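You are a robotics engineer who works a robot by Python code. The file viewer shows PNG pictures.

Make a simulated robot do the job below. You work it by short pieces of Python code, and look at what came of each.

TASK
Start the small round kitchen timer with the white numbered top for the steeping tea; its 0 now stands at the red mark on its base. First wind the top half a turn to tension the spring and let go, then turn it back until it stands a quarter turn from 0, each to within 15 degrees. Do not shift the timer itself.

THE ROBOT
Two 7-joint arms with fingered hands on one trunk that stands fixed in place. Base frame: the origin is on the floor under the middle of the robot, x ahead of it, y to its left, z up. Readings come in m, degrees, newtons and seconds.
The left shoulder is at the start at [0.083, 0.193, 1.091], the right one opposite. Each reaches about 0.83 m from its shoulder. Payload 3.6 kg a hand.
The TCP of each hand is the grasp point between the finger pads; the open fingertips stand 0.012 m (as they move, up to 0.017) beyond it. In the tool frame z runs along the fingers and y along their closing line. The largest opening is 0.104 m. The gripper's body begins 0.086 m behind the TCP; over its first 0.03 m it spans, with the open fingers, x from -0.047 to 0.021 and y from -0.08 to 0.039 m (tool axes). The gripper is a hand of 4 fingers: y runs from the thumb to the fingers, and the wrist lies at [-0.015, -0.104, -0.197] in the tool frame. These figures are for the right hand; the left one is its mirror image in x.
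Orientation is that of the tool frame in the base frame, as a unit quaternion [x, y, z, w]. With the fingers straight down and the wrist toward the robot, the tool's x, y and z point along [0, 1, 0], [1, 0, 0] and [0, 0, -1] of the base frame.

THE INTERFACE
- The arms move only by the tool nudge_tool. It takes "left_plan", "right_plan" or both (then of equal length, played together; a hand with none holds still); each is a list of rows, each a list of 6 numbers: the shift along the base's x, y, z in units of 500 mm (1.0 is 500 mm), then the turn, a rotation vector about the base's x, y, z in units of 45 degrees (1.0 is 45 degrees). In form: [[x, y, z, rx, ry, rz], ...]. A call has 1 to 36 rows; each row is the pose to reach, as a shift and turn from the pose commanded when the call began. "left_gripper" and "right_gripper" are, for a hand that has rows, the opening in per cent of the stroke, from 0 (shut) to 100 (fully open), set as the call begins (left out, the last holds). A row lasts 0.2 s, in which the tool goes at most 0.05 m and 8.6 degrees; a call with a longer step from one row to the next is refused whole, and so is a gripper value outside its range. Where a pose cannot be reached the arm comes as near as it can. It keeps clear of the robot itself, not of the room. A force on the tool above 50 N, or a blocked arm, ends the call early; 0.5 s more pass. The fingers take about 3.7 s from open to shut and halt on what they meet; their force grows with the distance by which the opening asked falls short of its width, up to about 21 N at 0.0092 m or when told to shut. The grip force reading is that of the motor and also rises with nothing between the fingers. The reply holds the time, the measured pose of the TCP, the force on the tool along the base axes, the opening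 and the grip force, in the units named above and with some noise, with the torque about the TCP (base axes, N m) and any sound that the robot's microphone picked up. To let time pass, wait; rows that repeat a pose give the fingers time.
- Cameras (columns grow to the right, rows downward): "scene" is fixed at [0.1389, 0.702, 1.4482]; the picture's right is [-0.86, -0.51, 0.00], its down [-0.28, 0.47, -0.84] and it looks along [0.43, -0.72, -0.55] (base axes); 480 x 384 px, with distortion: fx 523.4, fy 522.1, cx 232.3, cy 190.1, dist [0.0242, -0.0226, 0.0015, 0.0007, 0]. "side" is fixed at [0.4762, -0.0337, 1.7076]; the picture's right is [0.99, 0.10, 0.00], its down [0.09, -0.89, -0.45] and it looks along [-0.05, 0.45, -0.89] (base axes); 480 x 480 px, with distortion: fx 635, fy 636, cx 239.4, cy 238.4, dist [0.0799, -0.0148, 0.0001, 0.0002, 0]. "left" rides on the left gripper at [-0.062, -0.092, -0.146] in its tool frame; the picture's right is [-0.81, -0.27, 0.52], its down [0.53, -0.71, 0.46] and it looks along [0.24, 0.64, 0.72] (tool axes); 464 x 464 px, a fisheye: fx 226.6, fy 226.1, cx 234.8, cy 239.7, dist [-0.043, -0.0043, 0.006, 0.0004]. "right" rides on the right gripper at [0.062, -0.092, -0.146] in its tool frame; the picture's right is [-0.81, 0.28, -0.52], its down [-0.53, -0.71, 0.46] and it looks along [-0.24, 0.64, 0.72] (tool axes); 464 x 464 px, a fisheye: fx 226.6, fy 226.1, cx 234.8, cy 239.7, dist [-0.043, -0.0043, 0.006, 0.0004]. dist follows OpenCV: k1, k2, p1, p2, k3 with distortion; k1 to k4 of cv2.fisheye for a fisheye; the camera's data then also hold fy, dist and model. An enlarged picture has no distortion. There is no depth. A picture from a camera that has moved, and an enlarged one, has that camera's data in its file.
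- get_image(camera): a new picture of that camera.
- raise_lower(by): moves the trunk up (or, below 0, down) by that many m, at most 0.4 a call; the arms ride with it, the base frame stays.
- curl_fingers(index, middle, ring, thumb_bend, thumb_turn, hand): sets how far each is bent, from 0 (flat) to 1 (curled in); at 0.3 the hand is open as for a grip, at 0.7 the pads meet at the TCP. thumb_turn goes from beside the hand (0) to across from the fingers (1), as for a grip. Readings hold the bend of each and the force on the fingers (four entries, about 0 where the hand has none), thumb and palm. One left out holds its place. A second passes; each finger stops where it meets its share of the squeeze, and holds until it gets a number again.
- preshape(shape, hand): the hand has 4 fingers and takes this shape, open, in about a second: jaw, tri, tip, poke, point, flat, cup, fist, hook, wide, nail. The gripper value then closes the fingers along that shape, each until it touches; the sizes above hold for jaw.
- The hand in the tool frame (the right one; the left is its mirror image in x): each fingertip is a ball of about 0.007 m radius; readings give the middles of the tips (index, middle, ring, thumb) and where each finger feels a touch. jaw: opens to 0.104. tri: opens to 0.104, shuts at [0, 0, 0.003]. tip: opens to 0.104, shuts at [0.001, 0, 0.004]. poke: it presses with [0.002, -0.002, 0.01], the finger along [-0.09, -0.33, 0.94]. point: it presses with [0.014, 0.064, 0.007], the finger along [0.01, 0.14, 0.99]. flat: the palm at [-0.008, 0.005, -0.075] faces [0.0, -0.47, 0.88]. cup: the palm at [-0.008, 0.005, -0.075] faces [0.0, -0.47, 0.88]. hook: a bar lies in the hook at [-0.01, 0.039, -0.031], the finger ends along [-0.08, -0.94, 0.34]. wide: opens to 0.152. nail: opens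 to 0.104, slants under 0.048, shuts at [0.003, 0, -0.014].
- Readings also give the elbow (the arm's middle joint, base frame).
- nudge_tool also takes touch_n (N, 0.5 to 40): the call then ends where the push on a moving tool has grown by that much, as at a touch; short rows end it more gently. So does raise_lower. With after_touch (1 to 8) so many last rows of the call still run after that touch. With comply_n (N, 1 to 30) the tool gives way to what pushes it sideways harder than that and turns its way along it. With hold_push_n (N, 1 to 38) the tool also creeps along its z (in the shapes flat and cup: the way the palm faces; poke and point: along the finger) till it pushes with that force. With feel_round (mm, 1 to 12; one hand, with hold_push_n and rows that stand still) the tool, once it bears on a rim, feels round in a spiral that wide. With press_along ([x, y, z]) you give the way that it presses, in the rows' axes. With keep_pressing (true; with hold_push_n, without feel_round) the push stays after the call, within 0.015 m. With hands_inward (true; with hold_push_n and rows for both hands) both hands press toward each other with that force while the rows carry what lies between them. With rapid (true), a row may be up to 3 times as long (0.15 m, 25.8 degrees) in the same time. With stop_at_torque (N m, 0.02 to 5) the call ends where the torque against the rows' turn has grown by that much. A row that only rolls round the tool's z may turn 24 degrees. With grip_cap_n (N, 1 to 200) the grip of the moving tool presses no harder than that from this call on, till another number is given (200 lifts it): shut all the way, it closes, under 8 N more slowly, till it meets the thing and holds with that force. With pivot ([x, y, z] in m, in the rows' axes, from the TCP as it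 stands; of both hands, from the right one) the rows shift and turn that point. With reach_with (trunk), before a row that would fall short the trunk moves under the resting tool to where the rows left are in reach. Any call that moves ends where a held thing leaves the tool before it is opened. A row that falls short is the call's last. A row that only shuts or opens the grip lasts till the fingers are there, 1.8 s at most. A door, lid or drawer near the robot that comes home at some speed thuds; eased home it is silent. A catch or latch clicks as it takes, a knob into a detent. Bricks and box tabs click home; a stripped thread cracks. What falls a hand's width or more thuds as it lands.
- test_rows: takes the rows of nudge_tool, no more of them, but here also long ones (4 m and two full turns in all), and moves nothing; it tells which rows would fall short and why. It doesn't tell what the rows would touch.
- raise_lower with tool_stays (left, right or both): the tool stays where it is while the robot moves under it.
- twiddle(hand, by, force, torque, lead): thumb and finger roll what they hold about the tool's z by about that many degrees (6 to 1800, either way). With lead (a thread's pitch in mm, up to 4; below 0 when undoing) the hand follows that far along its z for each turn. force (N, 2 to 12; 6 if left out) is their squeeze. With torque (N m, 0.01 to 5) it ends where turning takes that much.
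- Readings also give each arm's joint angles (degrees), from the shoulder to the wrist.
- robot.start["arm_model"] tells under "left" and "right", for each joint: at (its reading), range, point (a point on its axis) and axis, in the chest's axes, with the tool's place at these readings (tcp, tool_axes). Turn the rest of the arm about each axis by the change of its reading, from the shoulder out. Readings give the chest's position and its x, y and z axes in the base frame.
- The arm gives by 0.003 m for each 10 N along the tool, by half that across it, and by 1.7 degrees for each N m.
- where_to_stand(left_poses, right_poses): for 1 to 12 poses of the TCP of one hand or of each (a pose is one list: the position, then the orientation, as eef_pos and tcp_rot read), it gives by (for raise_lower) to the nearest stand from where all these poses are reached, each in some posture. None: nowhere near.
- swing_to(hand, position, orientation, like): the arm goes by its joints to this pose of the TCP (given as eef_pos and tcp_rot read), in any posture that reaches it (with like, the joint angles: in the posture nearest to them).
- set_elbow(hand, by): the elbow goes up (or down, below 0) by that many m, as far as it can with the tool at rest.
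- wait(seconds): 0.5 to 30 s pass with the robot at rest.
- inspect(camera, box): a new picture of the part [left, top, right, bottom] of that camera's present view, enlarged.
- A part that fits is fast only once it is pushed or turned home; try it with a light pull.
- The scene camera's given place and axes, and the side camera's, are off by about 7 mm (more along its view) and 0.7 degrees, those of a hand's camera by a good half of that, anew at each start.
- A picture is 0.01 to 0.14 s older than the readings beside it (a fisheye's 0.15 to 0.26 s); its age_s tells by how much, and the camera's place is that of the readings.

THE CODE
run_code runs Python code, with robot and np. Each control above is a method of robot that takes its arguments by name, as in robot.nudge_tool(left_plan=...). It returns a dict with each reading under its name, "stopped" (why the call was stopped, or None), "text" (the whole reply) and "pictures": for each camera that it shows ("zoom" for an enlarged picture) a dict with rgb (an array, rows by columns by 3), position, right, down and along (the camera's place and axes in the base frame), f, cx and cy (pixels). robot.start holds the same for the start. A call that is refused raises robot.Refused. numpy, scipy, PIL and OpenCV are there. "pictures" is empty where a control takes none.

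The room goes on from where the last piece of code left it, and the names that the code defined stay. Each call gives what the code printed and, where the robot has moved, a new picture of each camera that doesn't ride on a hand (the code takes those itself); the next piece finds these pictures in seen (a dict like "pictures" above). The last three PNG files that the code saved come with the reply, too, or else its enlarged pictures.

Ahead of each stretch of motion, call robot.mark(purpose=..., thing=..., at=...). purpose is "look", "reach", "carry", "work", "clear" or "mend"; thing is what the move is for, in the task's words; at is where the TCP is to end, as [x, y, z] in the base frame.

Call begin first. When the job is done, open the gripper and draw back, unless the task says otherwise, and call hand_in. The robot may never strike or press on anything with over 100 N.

Request:
begin()

```text
The code runs in /workdir/runs/start0.
time_s: 0.0
left_eef_pos: [0.3721, 0.4181, 1.0561]
left_tcp_rot: [0.707, 0.707, 0.0, 0.0]
left_force: [0.8, 0.3, 0.5]
left_moment: [-0.04, 0.01, -0.02]
left_gripper_width: 0.1035
left_grip_force: 0.2
left_shape: jaw
left_bend: [0.3, 0.3, 0.3, 0.3, 0.97]
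left_finger forces: [0.1, 0.1, 0.0, 0.0, 0.0, 0.0]
left_fingertips: [[-0.0059, 0.0579, 0.003], [0.0103, 0.0588, 0.0042], [0.0283, 0.0599, 0.0004], [-0.0002, -0.0586, 0.0018]]
left_joint angles: [17.7, 76.3, 62.1, 121.9, 87.6, -101.9, 20.0]
left_elbow: [0.0848, 0.5015, 1.0409]
right_eef_pos: [0.4186, -0.0132, 1.1341]
right_tcp_rot: [0.707, 0.707, 0.001, 0.0]
right_force: [-0.4, -0.2, -0.4]
right_moment: [-0.02, -0.03, 0.02]
right_gripper_width: 0.1037
right_grip_force: 0.1
right_shape: jaw
right_bend: [0.3, 0.3, 0.3, 0.3, 0.97]
right_finger forces: [0.1, 0.0, 0.0, 0.1, 0.1, 0.0]
right_fingertips: [[0.005, 0.058, 0.0032], [-0.0107, 0.0588, 0.0035], [-0.0277, 0.0588, -0.0006], [-0.0011, -0.0586, 0.0019]]
right_joint angles: [144.4, 22.5, -62.5, 114.8, -95.0, 115.2, -92.3]
right_elbow: [0.3546, -0.2878, 1.2126]
trunk travel left (down, up): [-0.322, 0.214]
chest position: [0.0663, 0.0003, 1.1031]
chest axes: [[0.8373, 0.0003, -0.5467], [-0.0004, 1.0, 0.0], [0.5467, 0.0002, 0.8373]]
at 0 s; pictures: scene, side
```

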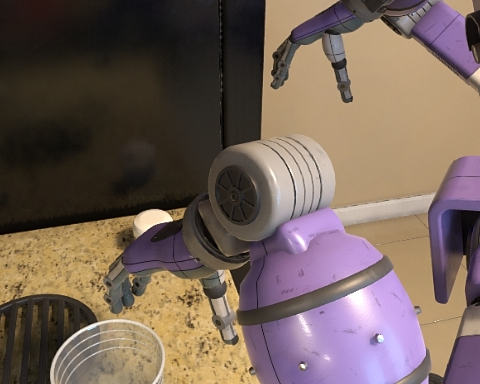

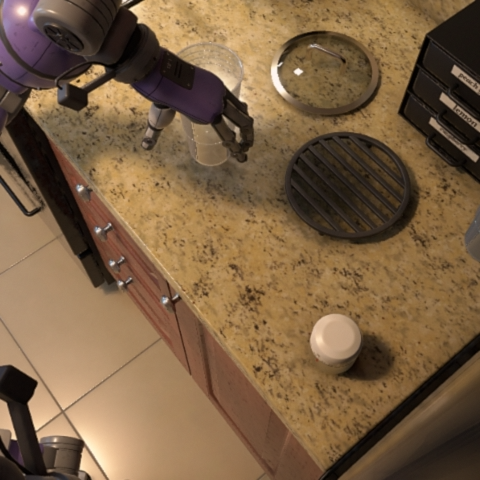

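```python
print(robot.start.keys())
print(robot.start["arm_model"])
from PIL import Image
r1=robot.inspect(camera="side",box=[295,300,385,390])
print(r1["text"])
z=r1["pictures"]["zoom"]; print({k:v for k,v in z.items() if k!="rgb"}, z["rgb"].shape)
Image.fromarray(z["rgb"]).save("a.png")
r2=robot.inspect(camera="scene",box=[110,185,200,265])
Image.fromarray(r2["pictures"]["zoom"]["rgb"]).save("b.png")
rl=robot.get_image(camera="left"); rr=robot.get_image(camera="right")
Image.fromarray(np.hstack([rl["pictures"]["left"]["rgb"],rr["pictures"]["right"]["rgb"]])).save("c.png")
print({k:v for k,v in rr["pictures"]["right"].items() if k!="rgb"})
```

```text
dict_keys(['stopped', 'text', 'time_s', 'left_eef_pos', 'left_tcp_rot', 'left_force', 'left_moment', 'left_gripper_width', 'left_grip_force', 'left_shape', 'left_bend', 'left_finger forces', 'left_fingertips', 'left_joint angles', 'left_elbow', 'right_eef_pos', 'right_tcp_rot', 'right_force', 'right_moment', 'right_gripper_width', 'right_grip_force', 'right_shape', 'right_bend', 'right_finger forces', 'right_fingertips', 'right_joint angles', 'right_elbow', 'trunk travel left (down, up)', 'chest position', 'chest axes', 'pictures', 'arm_model'])
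{'left': {'at': [17.69, 76.34, 62.11, 121.85, 87.56, -101.87, 20.04], 'range': [[-66.0, 170.0], [-23.0, 147.0], [-147.0, 147.0], [2.0, 144.0], [-164.0, 164.0], [-115.0, 115.0], [-172.0, 172.0]], 'point': [[0.02, 0.1246, 0.0], [0.02, 0.1926, 0.0], [0.0267, 0.2836, -0.0211], [0.0478, 0.5019, -0.0422], [0.0634, 0.4982, 0.0531], [0.0867, 0.4325, 0.2361], [0.1384, 0.4325, 0.2174]], 'axis': [[0.0, -1.0, 0.0], [0.9527, 0.0, 0.3039], [-0.0718, -0.9717, 0.2251], [0.9802, -0.1105, -0.1644], [-0.1189, 0.3354, -0.9345], [-0.1165, -0.9394, -0.3224], [-0.9405, 0.0, 0.3397]], 'slides': [False, False, False, False, False, False, False], 'tcp': [0.2819, 0.4175, 0.1281], 'tool_axes': [[0.0001, 1.0, 0.0001], [0.8373, -0.0001, 0.5467], [0.5467, 0.0, -0.8373]]}, 'right': {'at': [144.43, 22.49, -62.48, 114.84, -95.0, 115.16, -92.31], 'range': [[-66.0, 170.0], [-23.0, 147.0], [-147.0, 147.0], [2.0, 144.0], [-164.0, 164.0], [-115.0, 115.0], [-172.0, 172.0]], 'point': [[0.02, -0.1246, 0.0], [0.02, -0.1926, 0.0], [0.0703, -0.2284, 0.0703], [0.1825, -0.288, 0.2504], [0.1588, -0.2048, 0.2934], [0.0828, -0.0277, 0.3284], [0.1345, -0.0277, 0.3097]], 'axis': [[0.0, -1.0, 0.0], [0.8134, 0.0, -0.5816], [0.5374, -0.3825, 0.7516], [-0.8242, -0.4269, 0.3721], [-0.3878, 0.9043, 0.1786], [-0.3393, 0.0401, -0.9398], [0.9406, 0.0002, -0.3395]], 'slides': [False, False, False, False, False, False, False], 'tcp': [0.2781, -0.0127, 0.2203], 'tool_axes': [[-0.0003, 1.0, -0.0001], [0.8372, 0.0003, 0.5469], [0.5469, 0.0001, -0.8372]]}}
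5.36 times; it has an f, cx and cy of its own
{'position': array([ 0.4762, -0.0337,  1.7076]), 'right': array([0.9945, 0.1049, 0.    ]), 'down': array([ 0.0935, -0.8865, -0.4532]), 'along': array([-0.0476,  0.4507, -0.8914]), 'f': 3402.7, 'cx': -296.3, 'cy': -327.5, 'age_s': 0.026} (480, 480, 3)
{'position': array([0.3269, 0.0506, 1.2805]), 'right': array([ 0.278 , -0.8099,  0.5164]), 'down': array([-0.7114, -0.5349, -0.4558]), 'along': array([ 0.6454, -0.2407, -0.725 ]), 'f': 226.6, 'cx': 234.8, 'cy': 239.7, 'fy': 226.1, 'dist': array([-0.043 , -0.0043,  0.006 ,  0.0004]), 'model': 'fisheye', 'age_s': 0.232}
at 0 s; pictures: a.png, b.png, c.png
```

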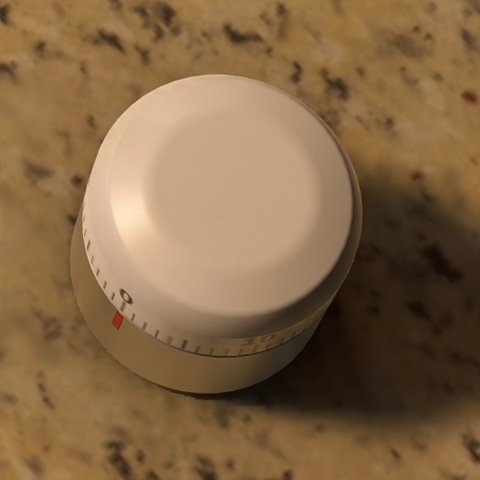

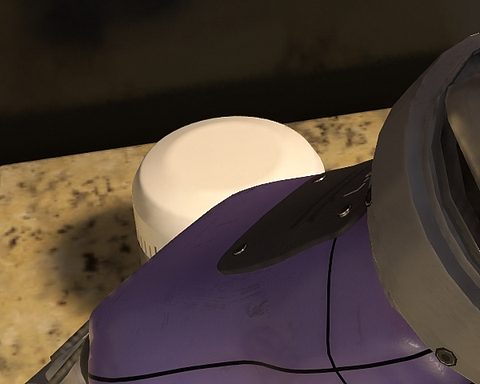

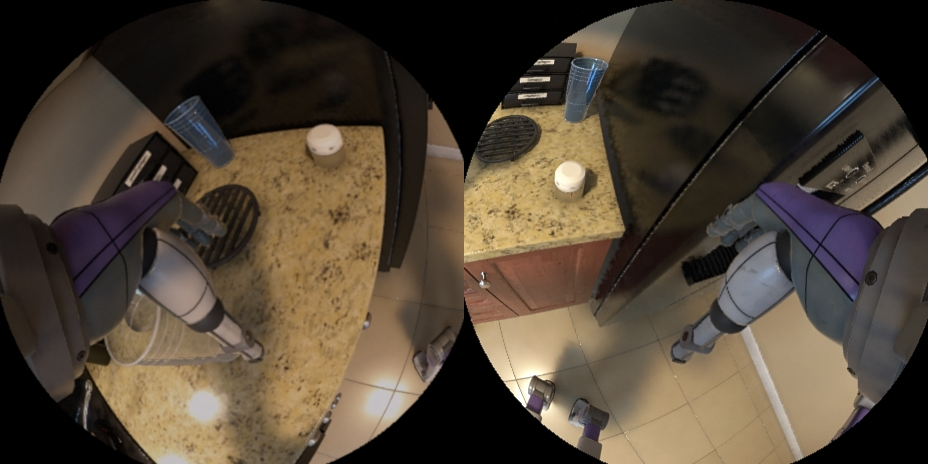

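```python
import cv2
S=robot.start["pictures"]
zl=robot.inspect(camera="left",box=[285,107,365,187])["pictures"]["zoom"]
zr=robot.inspect(camera="right",box=[66,140,146,220])["pictures"]["zoom"]
zs=r1["pictures"]["zoom"]; zc=r2["pictures"]["zoom"]
for z in (zl,zr,zc): print({k:v for k,v in z.items() if k!="rgb"}, z["rgb"].shape)
Image.fromarray(np.hstack([zl["rgb"],zr["rgb"]])).save("a.png")
Image.fromarray(S["side"]["rgb"]).resize((960,960),Image.LANCZOS).save("b.png")
Image.fromarray(S["scene"]["rgb"]).resize((960,768),Image.LANCZOS).save("c.png")
```

```text
{'position': array([0.2806, 0.3559, 1.2021]), 'right': array([-0.2746, -0.8109, -0.5166]), 'down': array([-0.7149,  0.5315, -0.4544]), 'along': array([ 0.643 ,  0.2446, -0.7257]), 'f': 819.4, 'cx': -187.3, 'cy': 662.8, 'age_s': 0.22} (464, 464, 3)
{'position': array([0.3269, 0.0506, 1.2805]), 'right': array([ 0.278 , -0.8099,  0.5164]), 'down': array([-0.7114, -0.5349, -0.4558]), 'along': array([ 0.6454, -0.2407, -0.725 ]), 'f': 704.7, 'cx': 758.0, 'cy': 488.9, 'age_s': 0.232} (464, 464, 3)
{'position': array([0.1389, 0.702 , 1.4482]), 'right': array([-0.8598, -0.5107,  0.    ]), 'down': array([-0.2783,  0.4686, -0.8384]), 'along': array([ 0.4282, -0.7208, -0.545 ]), 'f': 2510.0, 'cx': 610.2, 'cy': 24.5, 'age_s': 0.039} (384, 480, 3)
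at 0 s; pictures: a.png, b.png, c.png
```

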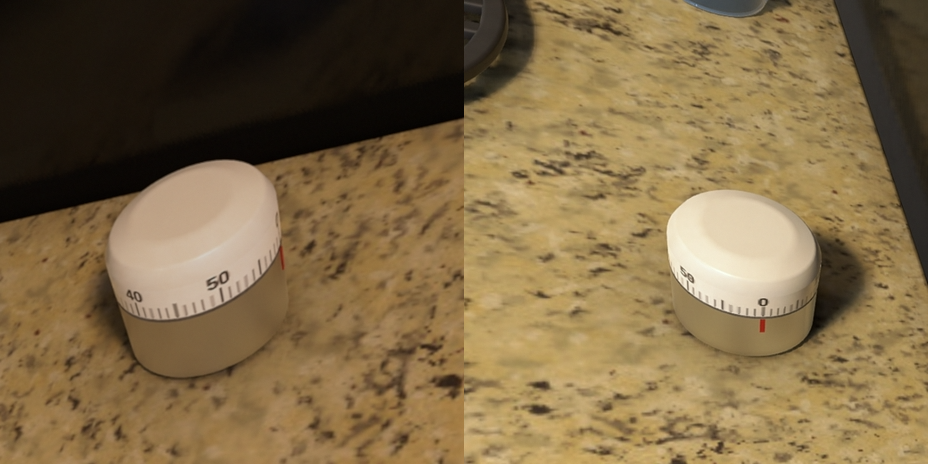

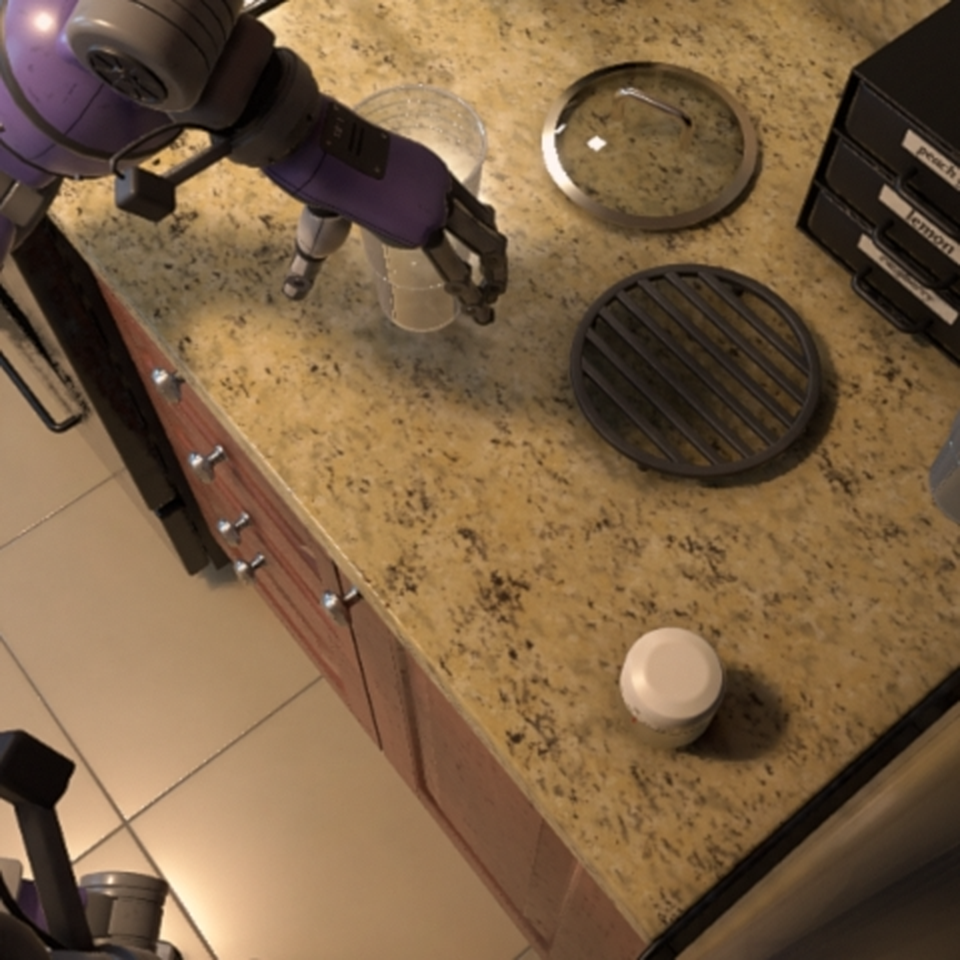

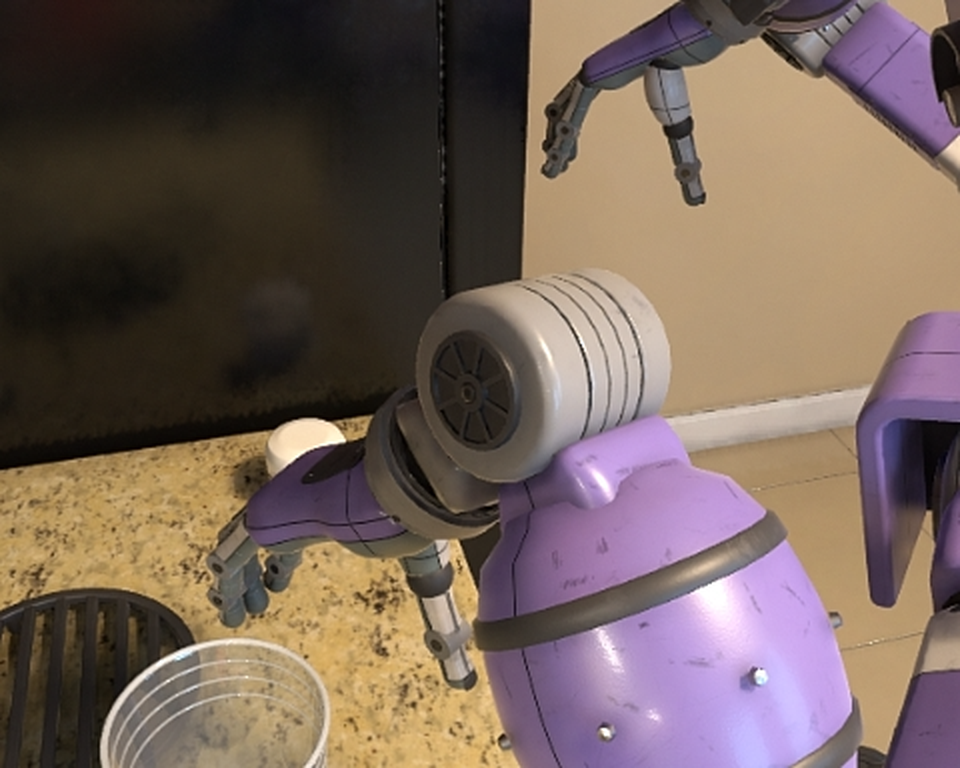

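```python
def ray(c,u,v):
    if 'dist' in c and c.get('dist') is not None:
        K=np.array([[c['f'],0,c['cx']],[0,c.get('fy',c['f']),c['cy']],[0,0,1.]])
        p=np.array([[[u,v]]],float)
        if c.get('model')=='fisheye': x,y=cv2.fisheye.undistortPoints(p,K,np.array(c['dist']))[0,0]
        else: x,y=cv2.undistortPoints(p,K,np.array(c['dist']))[0,0]
    else:
        x=(u-c['cx'])/c['f']; y=(v-c['cy'])/c['f']
    d=x*np.array(c['right'])+y*np.array(c['down'])+np.array(c['along'])
    return np.array(c['position']),d/np.linalg.norm(d)
def proj(c,P):
    P=np.atleast_2d(P)-np.array(c['position'])
    X=np.stack([P@np.array(c['right']),P@np.array(c['down']),P@np.array(c['along'])],1)
    if 'dist' in c and c.get('dist') is not None:
        K=np.array([[c['f'],0,c['cx']],[0,c.get('fy',c['f']),c['cy']],[0,0,1.]])
        if c.get('model')=='fisheye': return cv2.fisheye.projectPoints(X[None],np.zeros(3),np.zeros(3),K,np.array(c['dist']))[0][0]
        return cv2.projectPoints(X,np.zeros(3),np.zeros(3),K,np.array(c['dist']))[0][:,0]
    return np.stack([X[:,0]/X[:,2]*c['f']+c['cx'],X[:,1]/X[:,2]*c['f']+c['cy']],1)
def tri(obs):
    A=np.zeros((3,3));b=np.zeros(3);R=[ray(*o) for o in obs]
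    for o,d in R:
        M=np.eye(3)-np.outer(d,d);A+=M;b+=M@o
    p=np.linalg.solve(A,b)
    return p,[round(float(np.linalg.norm(np.cross(p-o,d))),4) for o,d in R]
def onz(c,u,v,z):
    o,d=ray(c,u,v);return o+d*(z-o[2])/d[2]
np.set_printoptions(precision=4,suppress=True)
print("top",tri([(zs,230,186),(zl,191,207),(zr,280,226),(zc,229,158)]))
print("top",tri([(zl,191,207),(zr,280,226)]))
print("red",tri([(zs,118,320),(zl,282,258),(zr,298,326)]))
print("red",tri([(zl,282,258),(zr,298,326)]))
L=rl["pictures"]["left"];R_=rr["pictures"]["right"]
print("corner",tri([(S["side"],324,471),(L,382,127),(R_,160,232)]))
print({k:v for k,v in S["side"].items() if k!="rgb"})
```

```text
top (array([0.5665, 0.219 , 0.9817]), [0.001, 0.0044, 0.001, 0.0042])
top (array([0.5695, 0.2213, 0.9769]), [0.0003, 0.0003])
red (array([0.5497, 0.1977, 0.9429]), [0.0022, 0.0035, 0.0017])
red (array([0.5525, 0.198 , 0.9408]), [0.0022, 0.0022])
corner (array([0.5673, 0.0761, 0.9133]), [0.0032, 0.0056, 0.0026])
{'position': array([ 0.4762, -0.0337,  1.7076]), 'right': array([0.9945, 0.1049, 0.    ]), 'down': array([ 0.0935, -0.8865, -0.4532]), 'along': array([-0.0476,  0.4507, -0.8914]), 'f': 635.0, 'cx': 239.4, 'cy': 238.4, 'fy': 636.0, 'dist': array([ 0.0799, -0.0148,  0.0001,  0.0002,  0.    ]), 'model': 'radial', 'age_s': 0.026}
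at 0 s; pictures: none, as the robot has not moved
```

```python
from scipy.optimize import least_squares
seam={'s':[(84,240),(93,275),(108,299),(133,325),(160,341),(183,350),(215,356),(245,355),(275,347),(300,334)],
 'l':[(122,308),(135,317),(155,320),(177,318),(200,313),(224,303),(245,290),(262,274),(275,257)],
 'r':[(208,275),(216,288),(225,296),(240,305),(258,312),(280,317),(298,317),(320,315),(338,308),(349,299)]}
foot={'s':[(80,305),(100,343),(130,372),(165,389),(205,394),(245,386),(280,369)],
 'l':[(136,360),(150,373),(175,377),(205,373),(235,362),(262,345),(280,325)],
 'r':[(215,320),(230,337),(255,349),(285,355),(315,353),(335,345),(346,333)]}
cams={'s':zs,'l':zl,'r':zr}
def res(p,keys):
    out=[]
    for k in keys:
        for u,v in seam[k]:
            q=onz(cams[k],u,v,p[3]);out.append(np.hypot(q[0]-p[0],q[1]-p[1])-p[2])
        for u,v in foot[k]:
            q=onz(cams[k],u,v,p[4]);out.append(np.hypot(q[0]-p[0],q[1]-p[1])-p[2])
    return np.array(out)
for keys in ['slr','lr','sl','sr']:
    f=least_squares(res,[.568,.22,.03,.95,.915],args=(keys,));print(keys,f.x,np.std(f.fun))
p=least_squares(res,[.568,.22,.03,.95,.915],args=('slr',)).x
def circ(c,r,z,n=72):
    a=np.linspace(0,2*np.pi,n);return np.stack([c[0]+r*np.cos(a),c[1]+r*np.sin(a),np.full(n,z)],1)
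ims=[]
for c in (zs,zl,zr):
    im=c['rgb'].copy()
    for r,z,col in [(p[2],p[3],(0,255,0)),(p[2],p[4],(0,0,255)),(p[2],p[3]+.02,(255,0,0)),(p[2]*.7,p[3]+.029,(255,0,255))]:
        for u,v in proj(c,circ(p,r,z)): cv2.circle(im,(int(round(u)),int(round(v))),1,col,-1)
    ims.append(im[:464,:464])
Image.fromarray(np.hstack(ims)).save("a.png")
for uv in [(324,471),(479,335),(400,404),(52,140),(200,320)]: print(uv,onz(S['side'],*uv,0.915))
```

```text
slr [0.5701 0.221  0.0342 0.9543 0.923 ] 0.0018253866733015072
lr [0.5722 0.2206 0.0367 0.9553 0.9242] 0.0018132351036421412
sl [0.5697 0.2229 0.0359 0.9583 0.927 ] 0.0012634744954388957
sr [0.5684 0.219  0.0308 0.9494 0.9184] 0.0005861954870660154
(324, 471) [0.5642 0.0745 0.915 ]
(479, 335) [0.7546 0.2611 0.915 ]
(400, 404) [0.6534 0.1616 0.915 ]
(52, 140) [0.1358 0.5025 0.915 ]
(200, 320) [0.395  0.2423 0.915 ]
at 0 s; pictures: a.png
```

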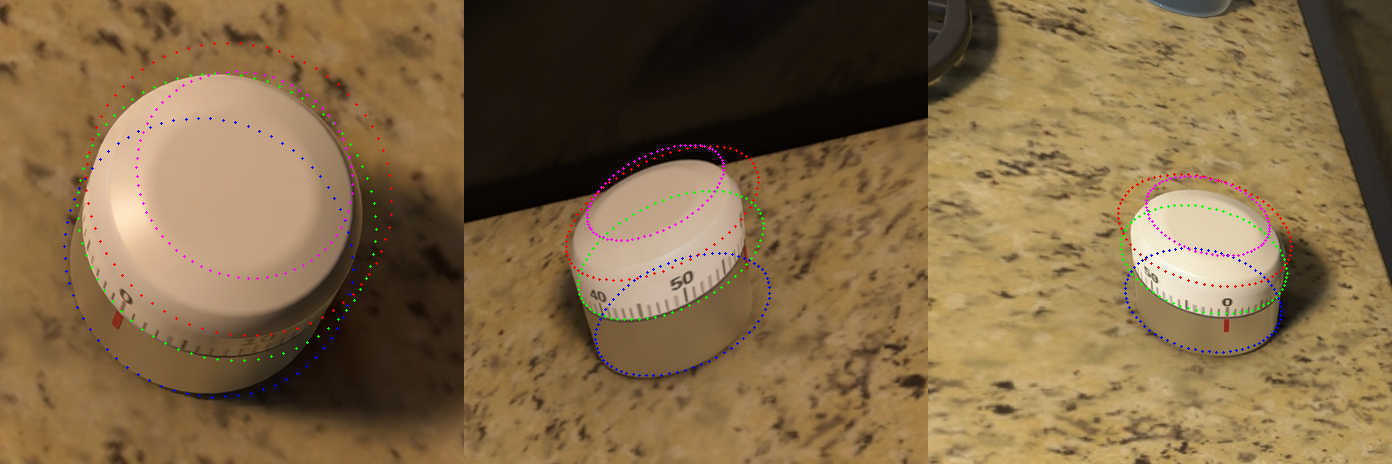

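```python
def ortho(c,z,x0,x1,y0,y1,res=0.001):
    xs=np.arange(x0,x1,res);ys=np.arange(y1,y0,-res)
    X,Y=np.meshgrid(xs,ys);P=np.stack([X.ravel(),Y.ravel(),np.full(X.size,z)],1)
    uv=proj(c,P).reshape(X.shape+(2,)).astype(np.float32)
    return cv2.remap(c['rgb'],uv[...,0],uv[...,1],cv2.INTER_LINEAR)
ws=robot.inspect(camera="side",box=[200,200,480,480])["pictures"]["zoom"]
wl=robot.inspect(camera="left",box=[230,110,400,280])["pictures"]["zoom"]
wr=robot.inspect(camera="right",box=[20,110,170,260])["pictures"]["zoom"]
O=[ortho(c,0.915,0.35,0.78,0.05,0.48) for c in (ws,wl,wr)]
Image.fromarray(np.hstack(O)).save("a.png")
Image.fromarray(np.hstack([cv2.resize(zl['rgb'][140:400,80:320],None,fx=3,fy=3,interpolation=cv2.INTER_CUBIC),cv2.resize(zr['rgb'][140:400,160:400],None,fx=3,fy=3,interpolation=cv2.INTER_CUBIC)])).save("b.png")
Image.fromarray(cv2.resize(zs['rgb'][60:410,50:400],None,fx=3,fy=3,interpolation=cv2.INTER_CUBIC)).save("c.png")
```

```text
at 0 s; pictures: a.png, b.png, c.png
```

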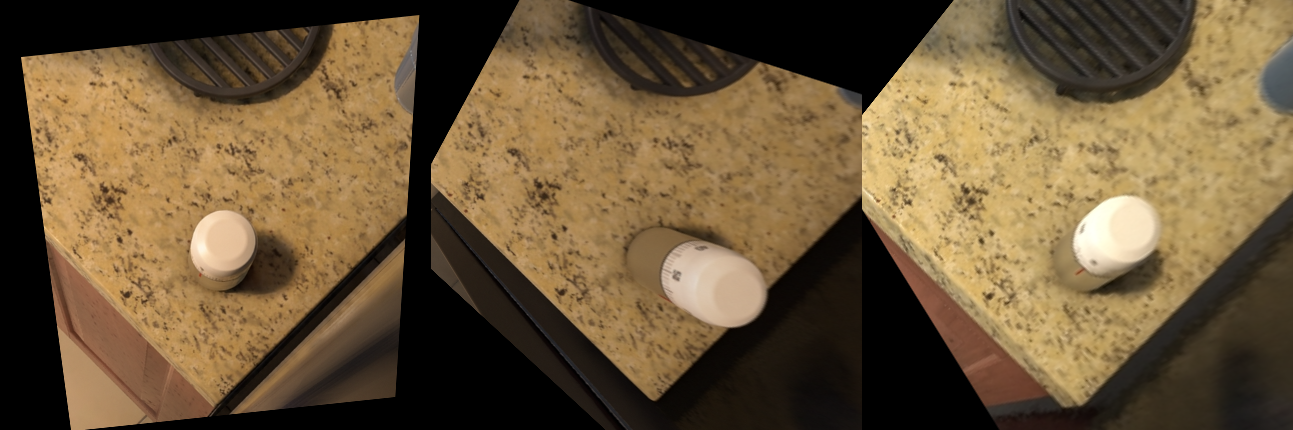

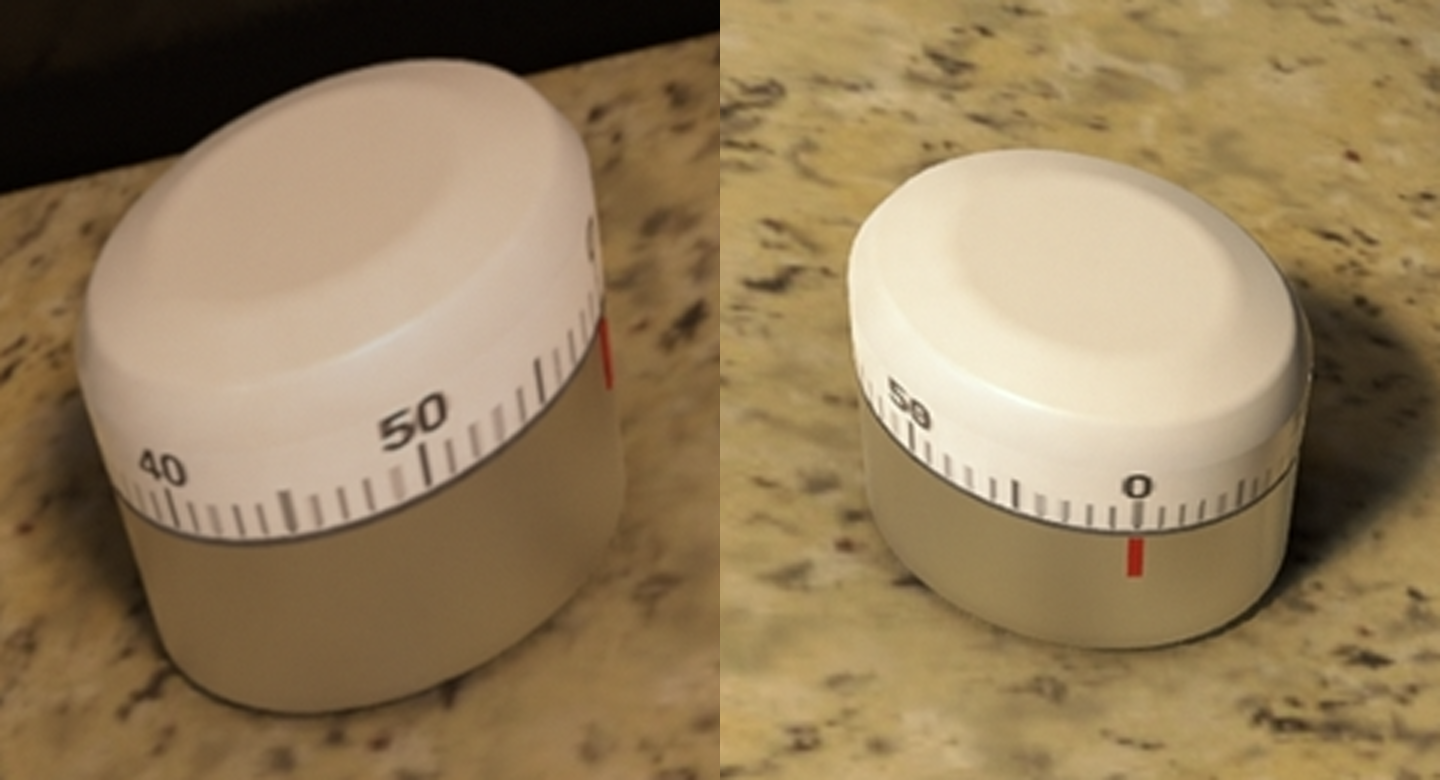

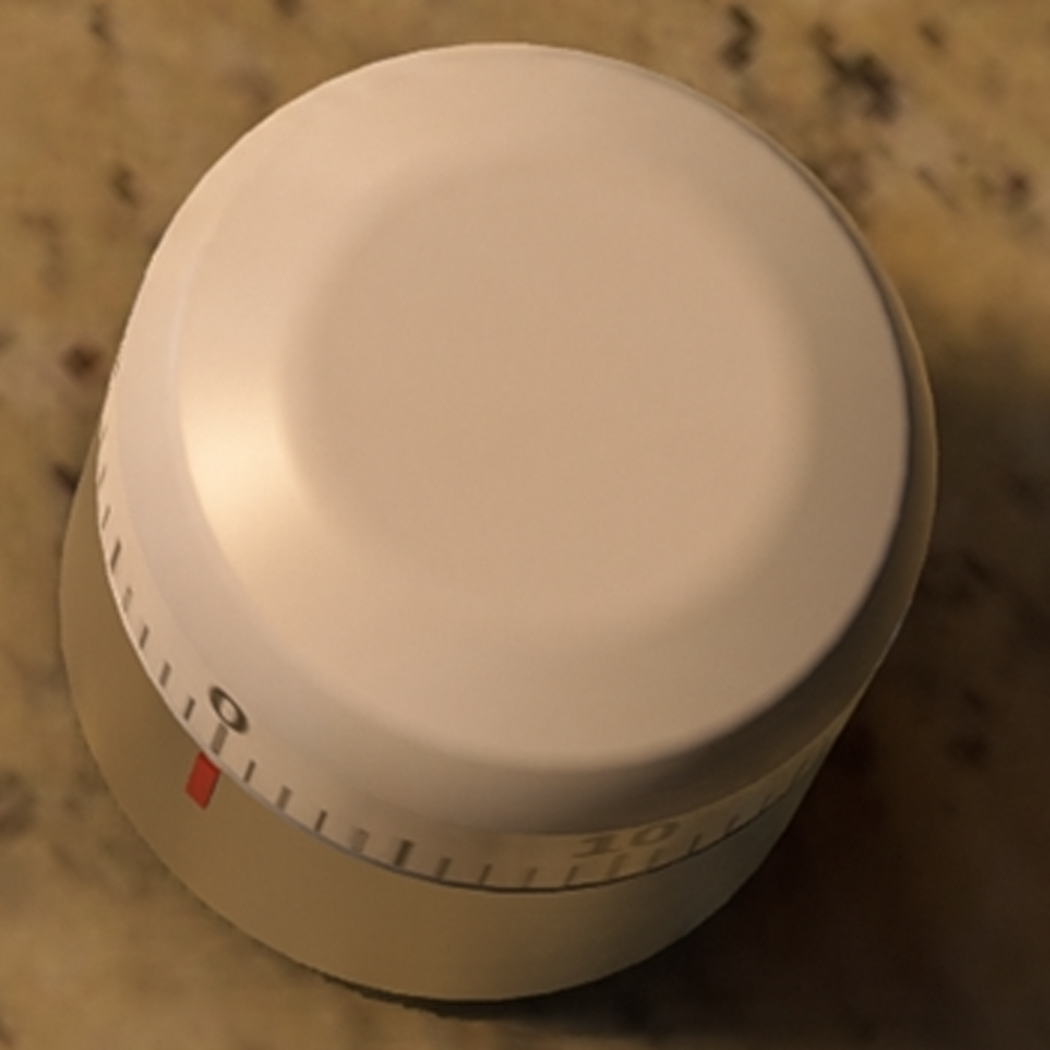

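```python
from scipy.spatial.transform import Rotation as Rot
def hp(im):
    g=cv2.cvtColor(im,cv2.COLOR_RGB2GRAY).astype(np.float32)
    return cv2.GaussianBlur(g,(0,0),1.2)-cv2.GaussianBlur(g,(0,0),8)
def matches(c1,c2,z=0.915,box=(0.35,0.78,0.05,0.48),step=25,h=18,s=16,thr=0.7):
    A0,B0=ortho(c1,z,*box),ortho(c2,z,*box);A,B=hp(A0),hp(B0);out=[]
    for i in range(h+s,A.shape[0]-h-s,step):
        for j in range(h+s,A.shape[1]-h-s,step):
            x=box[0]+j*.001;y=box[3]-i*.001
            a=(x-0.5642)*.707+(y-0.0745)*.707;b=-(x-0.5642)*.707+(y-0.0745)*.707
            if a<0.03 or b<0.03 or np.hypot(x-.585,y-.46)<0.115: continue
            if (A0[i-h:i+h+1,j-h:j+h+1].sum(2)==0).any() or (B0[i-h:i+h+1,j-h:j+h+1].sum(2)==0).any(): continue
            m=cv2.matchTemplate(B[i-h-s:i+h+s+1,j-h-s:j+h+s+1],A[i-h:i+h+1,j-h:j+h+1],cv2.TM_CCOEFF_NORMED)
            _,mx,_,(u,v)=cv2.minMaxLoc(m)
            if mx>thr and 0<u<2*s and 0<v<2*s:
                du=.5*(m[v,u-1]-m[v,u+1])/(m[v,u-1]-2*m[v,u]+m[v,u+1]);dv=.5*(m[v-1,u]-m[v+1,u])/(m[v-1,u]-2*m[v,u]+m[v+1,u])
                out.append((proj(c1,[x,y,z])[0],proj(c2,[x+(u+du-s)*.001,y-(v+dv-s)*.001,z])[0]))
    return out
wc=robot.inspect(camera="scene",box=[0,190,240,384])["pictures"]["zoom"]
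M=[('s',ws,'l',wl,matches(ws,wl)),('s',ws,'r',wr,matches(ws,wr)),('s',ws,'c',wc,matches(ws,wc))]
print([len(m[-1]) for m in M])
fs=robot.inspect(camera="side",box=[130,90,270,180])["pictures"]["zoom"]
fc=robot.inspect(camera="scene",box=[95,255,255,365])["pictures"]["zoom"]
fc2=robot.inspect(camera="scene",box=[260,30,370,115])["pictures"]["zoom"]
for n,c in zip("abc",(fs,fc,fc2)): Image.fromarray(cv2.resize(c['rgb'],None,fx=2,fy=2,interpolation=cv2.INTER_CUBIC)).save(n+".png")
```

```text
[75, 81, 38]
at 0 s; pictures: a.png, b.png, c.png
```

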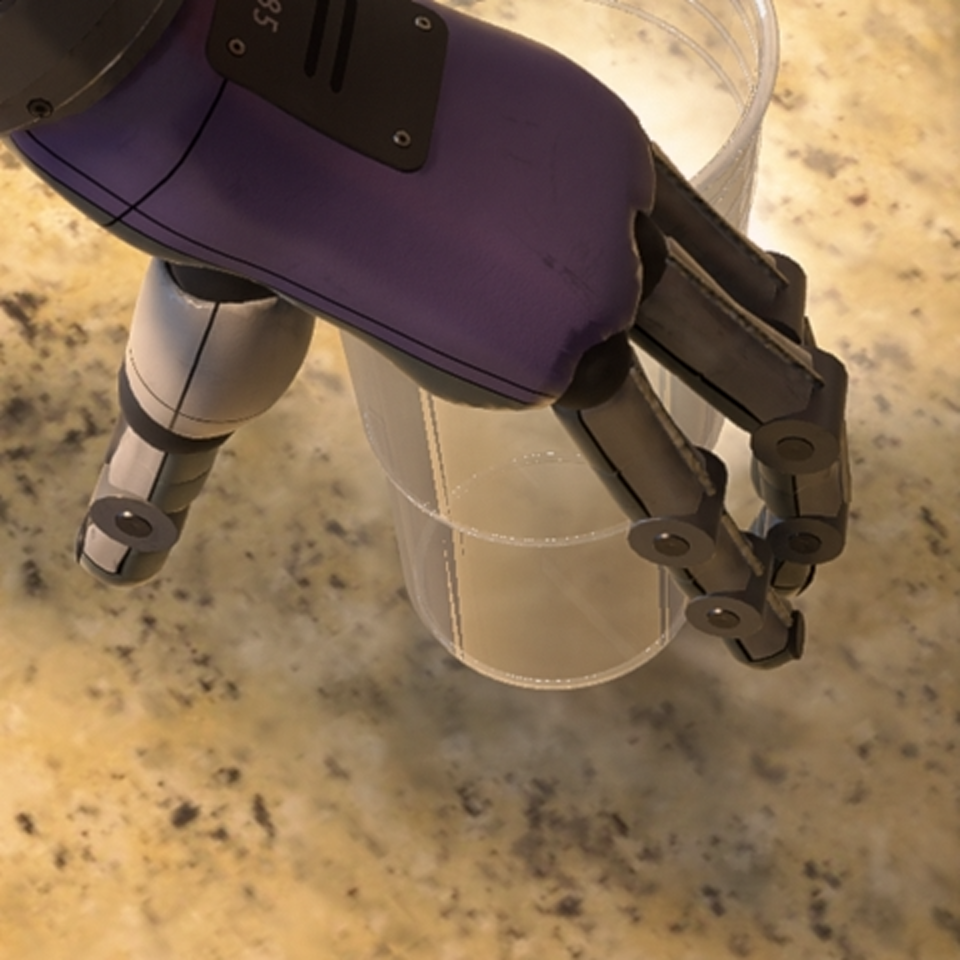

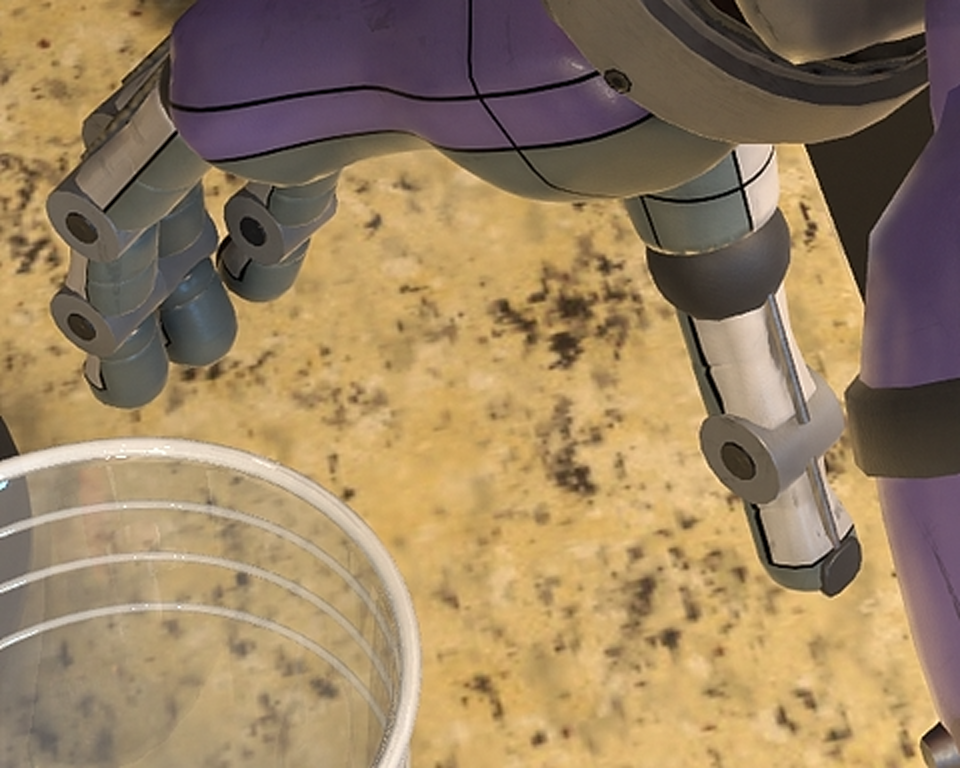

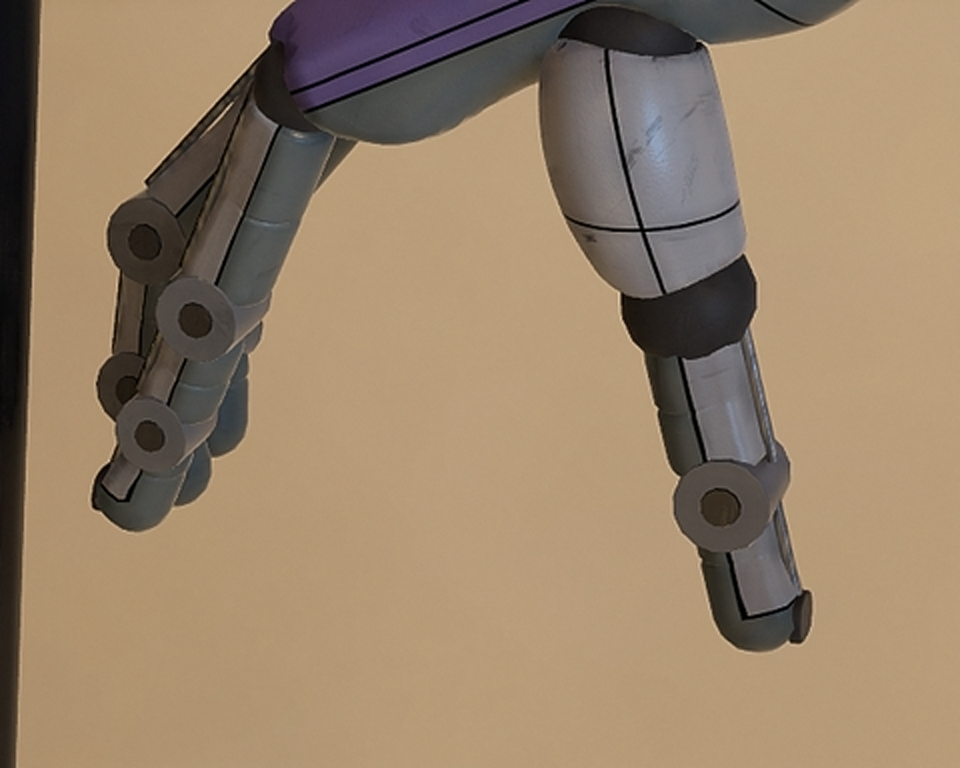

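```python
st=robot.start
def tips(r,h): return np.array(r[h+'_eef_pos'])+Rot.from_quat(r[h+'_tcp_rot']).apply(np.array(r[h+'_fingertips']))
TL,TR=tips(st,'left'),tips(st,'right')
known=[('s',fs,TL[3],(123/2,541/2)),('s',fs,TL[0],(765/2,630/2)),
('c',fc,TL[3],(806/2,546/2)),('c',fc,TL[2],(127/2,367/2)),('c',fc,TL[1],(197/2,326/2)),('c',fc,TL[0],(260/2,262/2)),
('c',fc2,TR[3],(757/2,609/2)),('c',fc2,TR[0],(137/2,494/2))]
for k,c,P,uv in known: print(k,proj(c,P)[0],uv)
def adj(c,d):
    c=dict(c);R=Rot.from_rotvec(d[3:]);c['position']=np.array(c['position'])+d[:3]
    for k in('right','down','along'):c[k]=R.apply(c[k])
    return c
ticks=[('l',zl,40,(80+179/3,140+535/3)),('l',zl,45,(80+293/3,140+539/3)),('l',zl,50,(80+430/3,140+494/3)),('l',zl,55,(80+545/3,140+409/3)),
('r',zr,50,(160+(914-720)/3,140+457/3)),('r',zr,55,(160+(1016-720)/3,140+514/3)),('r',zr,0,(160+(1136-720)/3,140+534/3)),('r',zr,5,(160+(1238-720)/3,140+511/3)),
('s',zs,0,(50+213/3,60+758/3)),('s',zs,5,(50+397/3,60+870/3)),('s',zs,10,(50+610/3,60+881/3)),('s',zs,55,(50+110/3,60+570/3))]
idx={'s':0,'l':1,'r':2,'c':3}
def bres(p):
    D={k:p[6*i:6*i+6] for k,i in idx.items()};z0,cx,cy,r,zs_,a0=p[24:30];o=[]
    for k in D:
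        s=1 if k in'sc' else .55
        o+=list(D[k][:3]/(.005*s))+list(D[k][3:]/np.radians(.45*s))
    for k1,c1,k2,c2,ms in M:
        a,b=adj(c1,D[k1]),adj(c2,D[k2])
        for u1,u2 in ms: o+=list((onz(a,*u1,z0)-onz(b,*u2,z0))[:2]/.0007)
    for k,c,P,uv in known:
        oo,d=ray(adj(c,D[k]),*uv);o+=list(np.cross(P-oo,d)/.001)
    for k,c,m,uv in ticks:
        a=a0+np.radians(6*m);P=np.array([cx+r*np.cos(a),cy+r*np.sin(a),zs_])
        oo,d=ray(adj(c,D[k]),*uv);o+=list(np.cross(P-oo,d)/.0004)
    return np.array(o)
f=least_squares(bres,np.r_[np.zeros(24),.915,.568,.22,.031,.948,np.radians(230)],loss='soft_l1',x_scale=0.01)
print(f.x[:24].reshape(4,6));print(f.x[24:],np.degrees(f.x[-1]),np.std(f.fun))
print(np.sqrt(np.diag(np.linalg.inv(f.jac.T@f.jac)))[24:])
D={k:f.x[6*i:6*i+6] for k,i in idx.items()};z0,cx,cy,rT,zseam,a0=f.x[24:30]
print("top",tri([(adj(zs,D['s']),50+548/3,60+382/3),(adj(zl,D['l']),80+335/3,140+190/3),(adj(zr,D['r']),160+(1085-720)/3,140+255/3)]))
ims=[]
for k,c in zip('slr',(zs,zl,zr)):
    im=c['rgb'].copy();c=adj(c,D[k])
    for r,z,col in [(rT,zseam,(0,255,0)),(rT,z0,(0,0,255)),(rT,zseam+.013,(255,0,0)),(rT*.92,zseam+.023,(0,200,255)),(rT*.65,zseam+.029,(255,0,255))]:
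        for u,v in proj(c,circ((cx,cy),r,z)): cv2.circle(im,(int(round(u)),int(round(v))),1,col,-1)
    ims.append(im[:464,:464])
Image.fromarray(np.hstack(ims)).save("a.png")
```

```text
s [ 59.9951 264.7124] (61.5, 270.5)
s [377.0003 307.5246] (382.5, 315.0)
c [395.6887 304.7667] (403.0, 273.0)
c [ 46.8565 215.7324] (63.5, 183.5)
c [ 86.3621 190.9006] (98.5, 163.0)
c [118.5925 160.0282] (130.0, 131.0)
c [392.6232 320.8295] (378.5, 304.5)
c [ 78.6306 263.2367] (68.5, 247.0)
[[-0.0008 -0.001   0.0017  0.0028  0.0006  0.0004]
 [-0.0001 -0.0022 -0.004  -0.0031  0.0025 -0.005 ]
 [ 0.0006  0.0046 -0.0017  0.003   0.0057 -0.008 ]
 [-0.0042  0.0147  0.0061  0.0051  0.0044 -0.006 ]]
[0.9163 0.5672 0.2212 0.031  0.9504 3.9772] 227.87418584207325 0.4599645601516465
[0.0012 0.0012 0.001  0.0002 0.0012 0.0077]
top (array([0.5657, 0.2203, 0.9788]), [0.0016, 0.0028, 0.0016])
at 0 s; pictures: a.png
```

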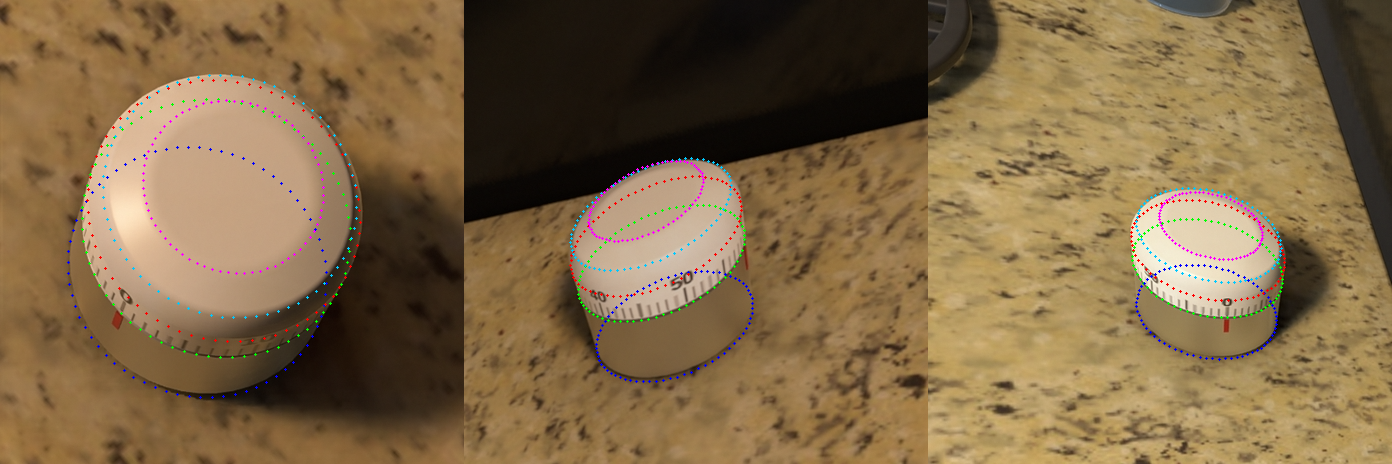

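```python
cS=adj(S['side'],D['s']);cC=adj(S['scene'],D['c']);cL=adj(L,D['l']);cR=adj(R_,D['r'])
C=np.array([cx,cy])
def ab(P): d=np.array(P)[:2]-C;return np.array([(d[0]+d[1])*.7071,(-d[0]+d[1])*.7071,P[2]])
print('counter edge by scene',[ab(onz(cC,*uv,z0)) for uv in [(2,234),(100,220),(185,208)]])
print('counter edge by right',[ab(onz(cR,*uv,z0)) for uv in [(160,232),(147,180),(138,130)]])
print('fridge edge by side',[ab(onz(cS,*uv,z0)) for uv in [(324,471),(479,335),(400,404)]], ab(cS['position']))
# vertical front edge of the fridge: intersect in plan
def plan_int(o1,o2):
    (p,d),(q,e)=ray(*o1),ray(*o2);t=np.linalg.solve(np.stack([d[:2],-e[:2]],1),(q-p)[:2]);return p+d*t[0],q+e*t[1]
print('body front edge',[ab(x) for x in plan_int((cC,220,60),(cR,290,93))])
print('door front edge',[ab(x) for x in plan_int((cC,264,60),(cR,345,100))])
print('cup rim',tri([(cS,209,75),(cC,108,366)]), 'cup foot',onz(cS,210,148,z0))
print('blue rim',tri([(cL,183,110),(cR,125,63)]))
P0=np.array(st['left_eef_pos']);R0=Rot.from_quat([.70711,.70711,0,0])
def Q(th): return (Rot.from_euler('z',th,degrees=True)*R0).as_quat()
G=np.array([cx,cy,0.969])
for a,b in [(45,-135),(30,-150),(55,-125)]:
    print(a,b,robot.where_to_stand(left_poses=[list(G)+list(Q(t)) for t in np.linspace(a,b,10)])['text'])
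rows=[list((G+[0,0,.07]-P0)/.5)+[0,0,1],list((G-P0)/.5)+[0,0,1]]+[list((G-P0)/.5)+[0,0,t/45] for t in np.arange(30,-136,-15)]
print(robot.test_rows(left_plan=rows)['text'])
```

```text
counter edge by scene [array([ 0.2391, -0.1011,  0.9163]), array([ 0.0812, -0.0996,  0.9163]), array([-0.0662, -0.098 ,  0.9163])]
counter edge by right [array([-0.1066, -0.0962,  0.9163]), array([ 0.0223, -0.0979,  0.9163]), array([ 0.2045, -0.1016,  0.9163])]
fridge edge by side [array([-0.1057, -0.0998,  0.9163]), array([ 0.1613, -0.1023,  0.9163]), array([ 0.0192, -0.1012,  0.9163])] [-0.2458 -0.116   1.7093]
body front edge [array([-0.1369, -0.1137,  1.1755]), array([-0.1369, -0.1137,  1.2425])]
door front edge [array([-0.2004, -0.0885,  1.1785]), array([-0.2004, -0.0885,  1.2762])]
cup rim (array([0.3771, 0.5162, 1.0768]), [0.0007, 0.0007]) cup foot [0.3721 0.5167 0.9163]
blue rim (array([0.7681, 0.3937, 1.0848]), [0.0019, 0.0019])
45 -135 by: None
30 -150 by: None
55 -125 by: 0.0
left hand would fall short: row 14 (row 14: joint 2 at its end (1 is at the shoulder); short by 0.001 m and 8.0 degrees; another posture of the arm reaches the last pose; with reach_with the robot looks for a place from which the rows are in reach)
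left fingertips at the last pose, as now bent (base frame): [[0.522, 0.184, 0.965], [0.534, 0.171, 0.964], [0.545, 0.158, 0.968], [0.609, 0.262, 0.966]]
at 0 s; pictures: scene, side
```

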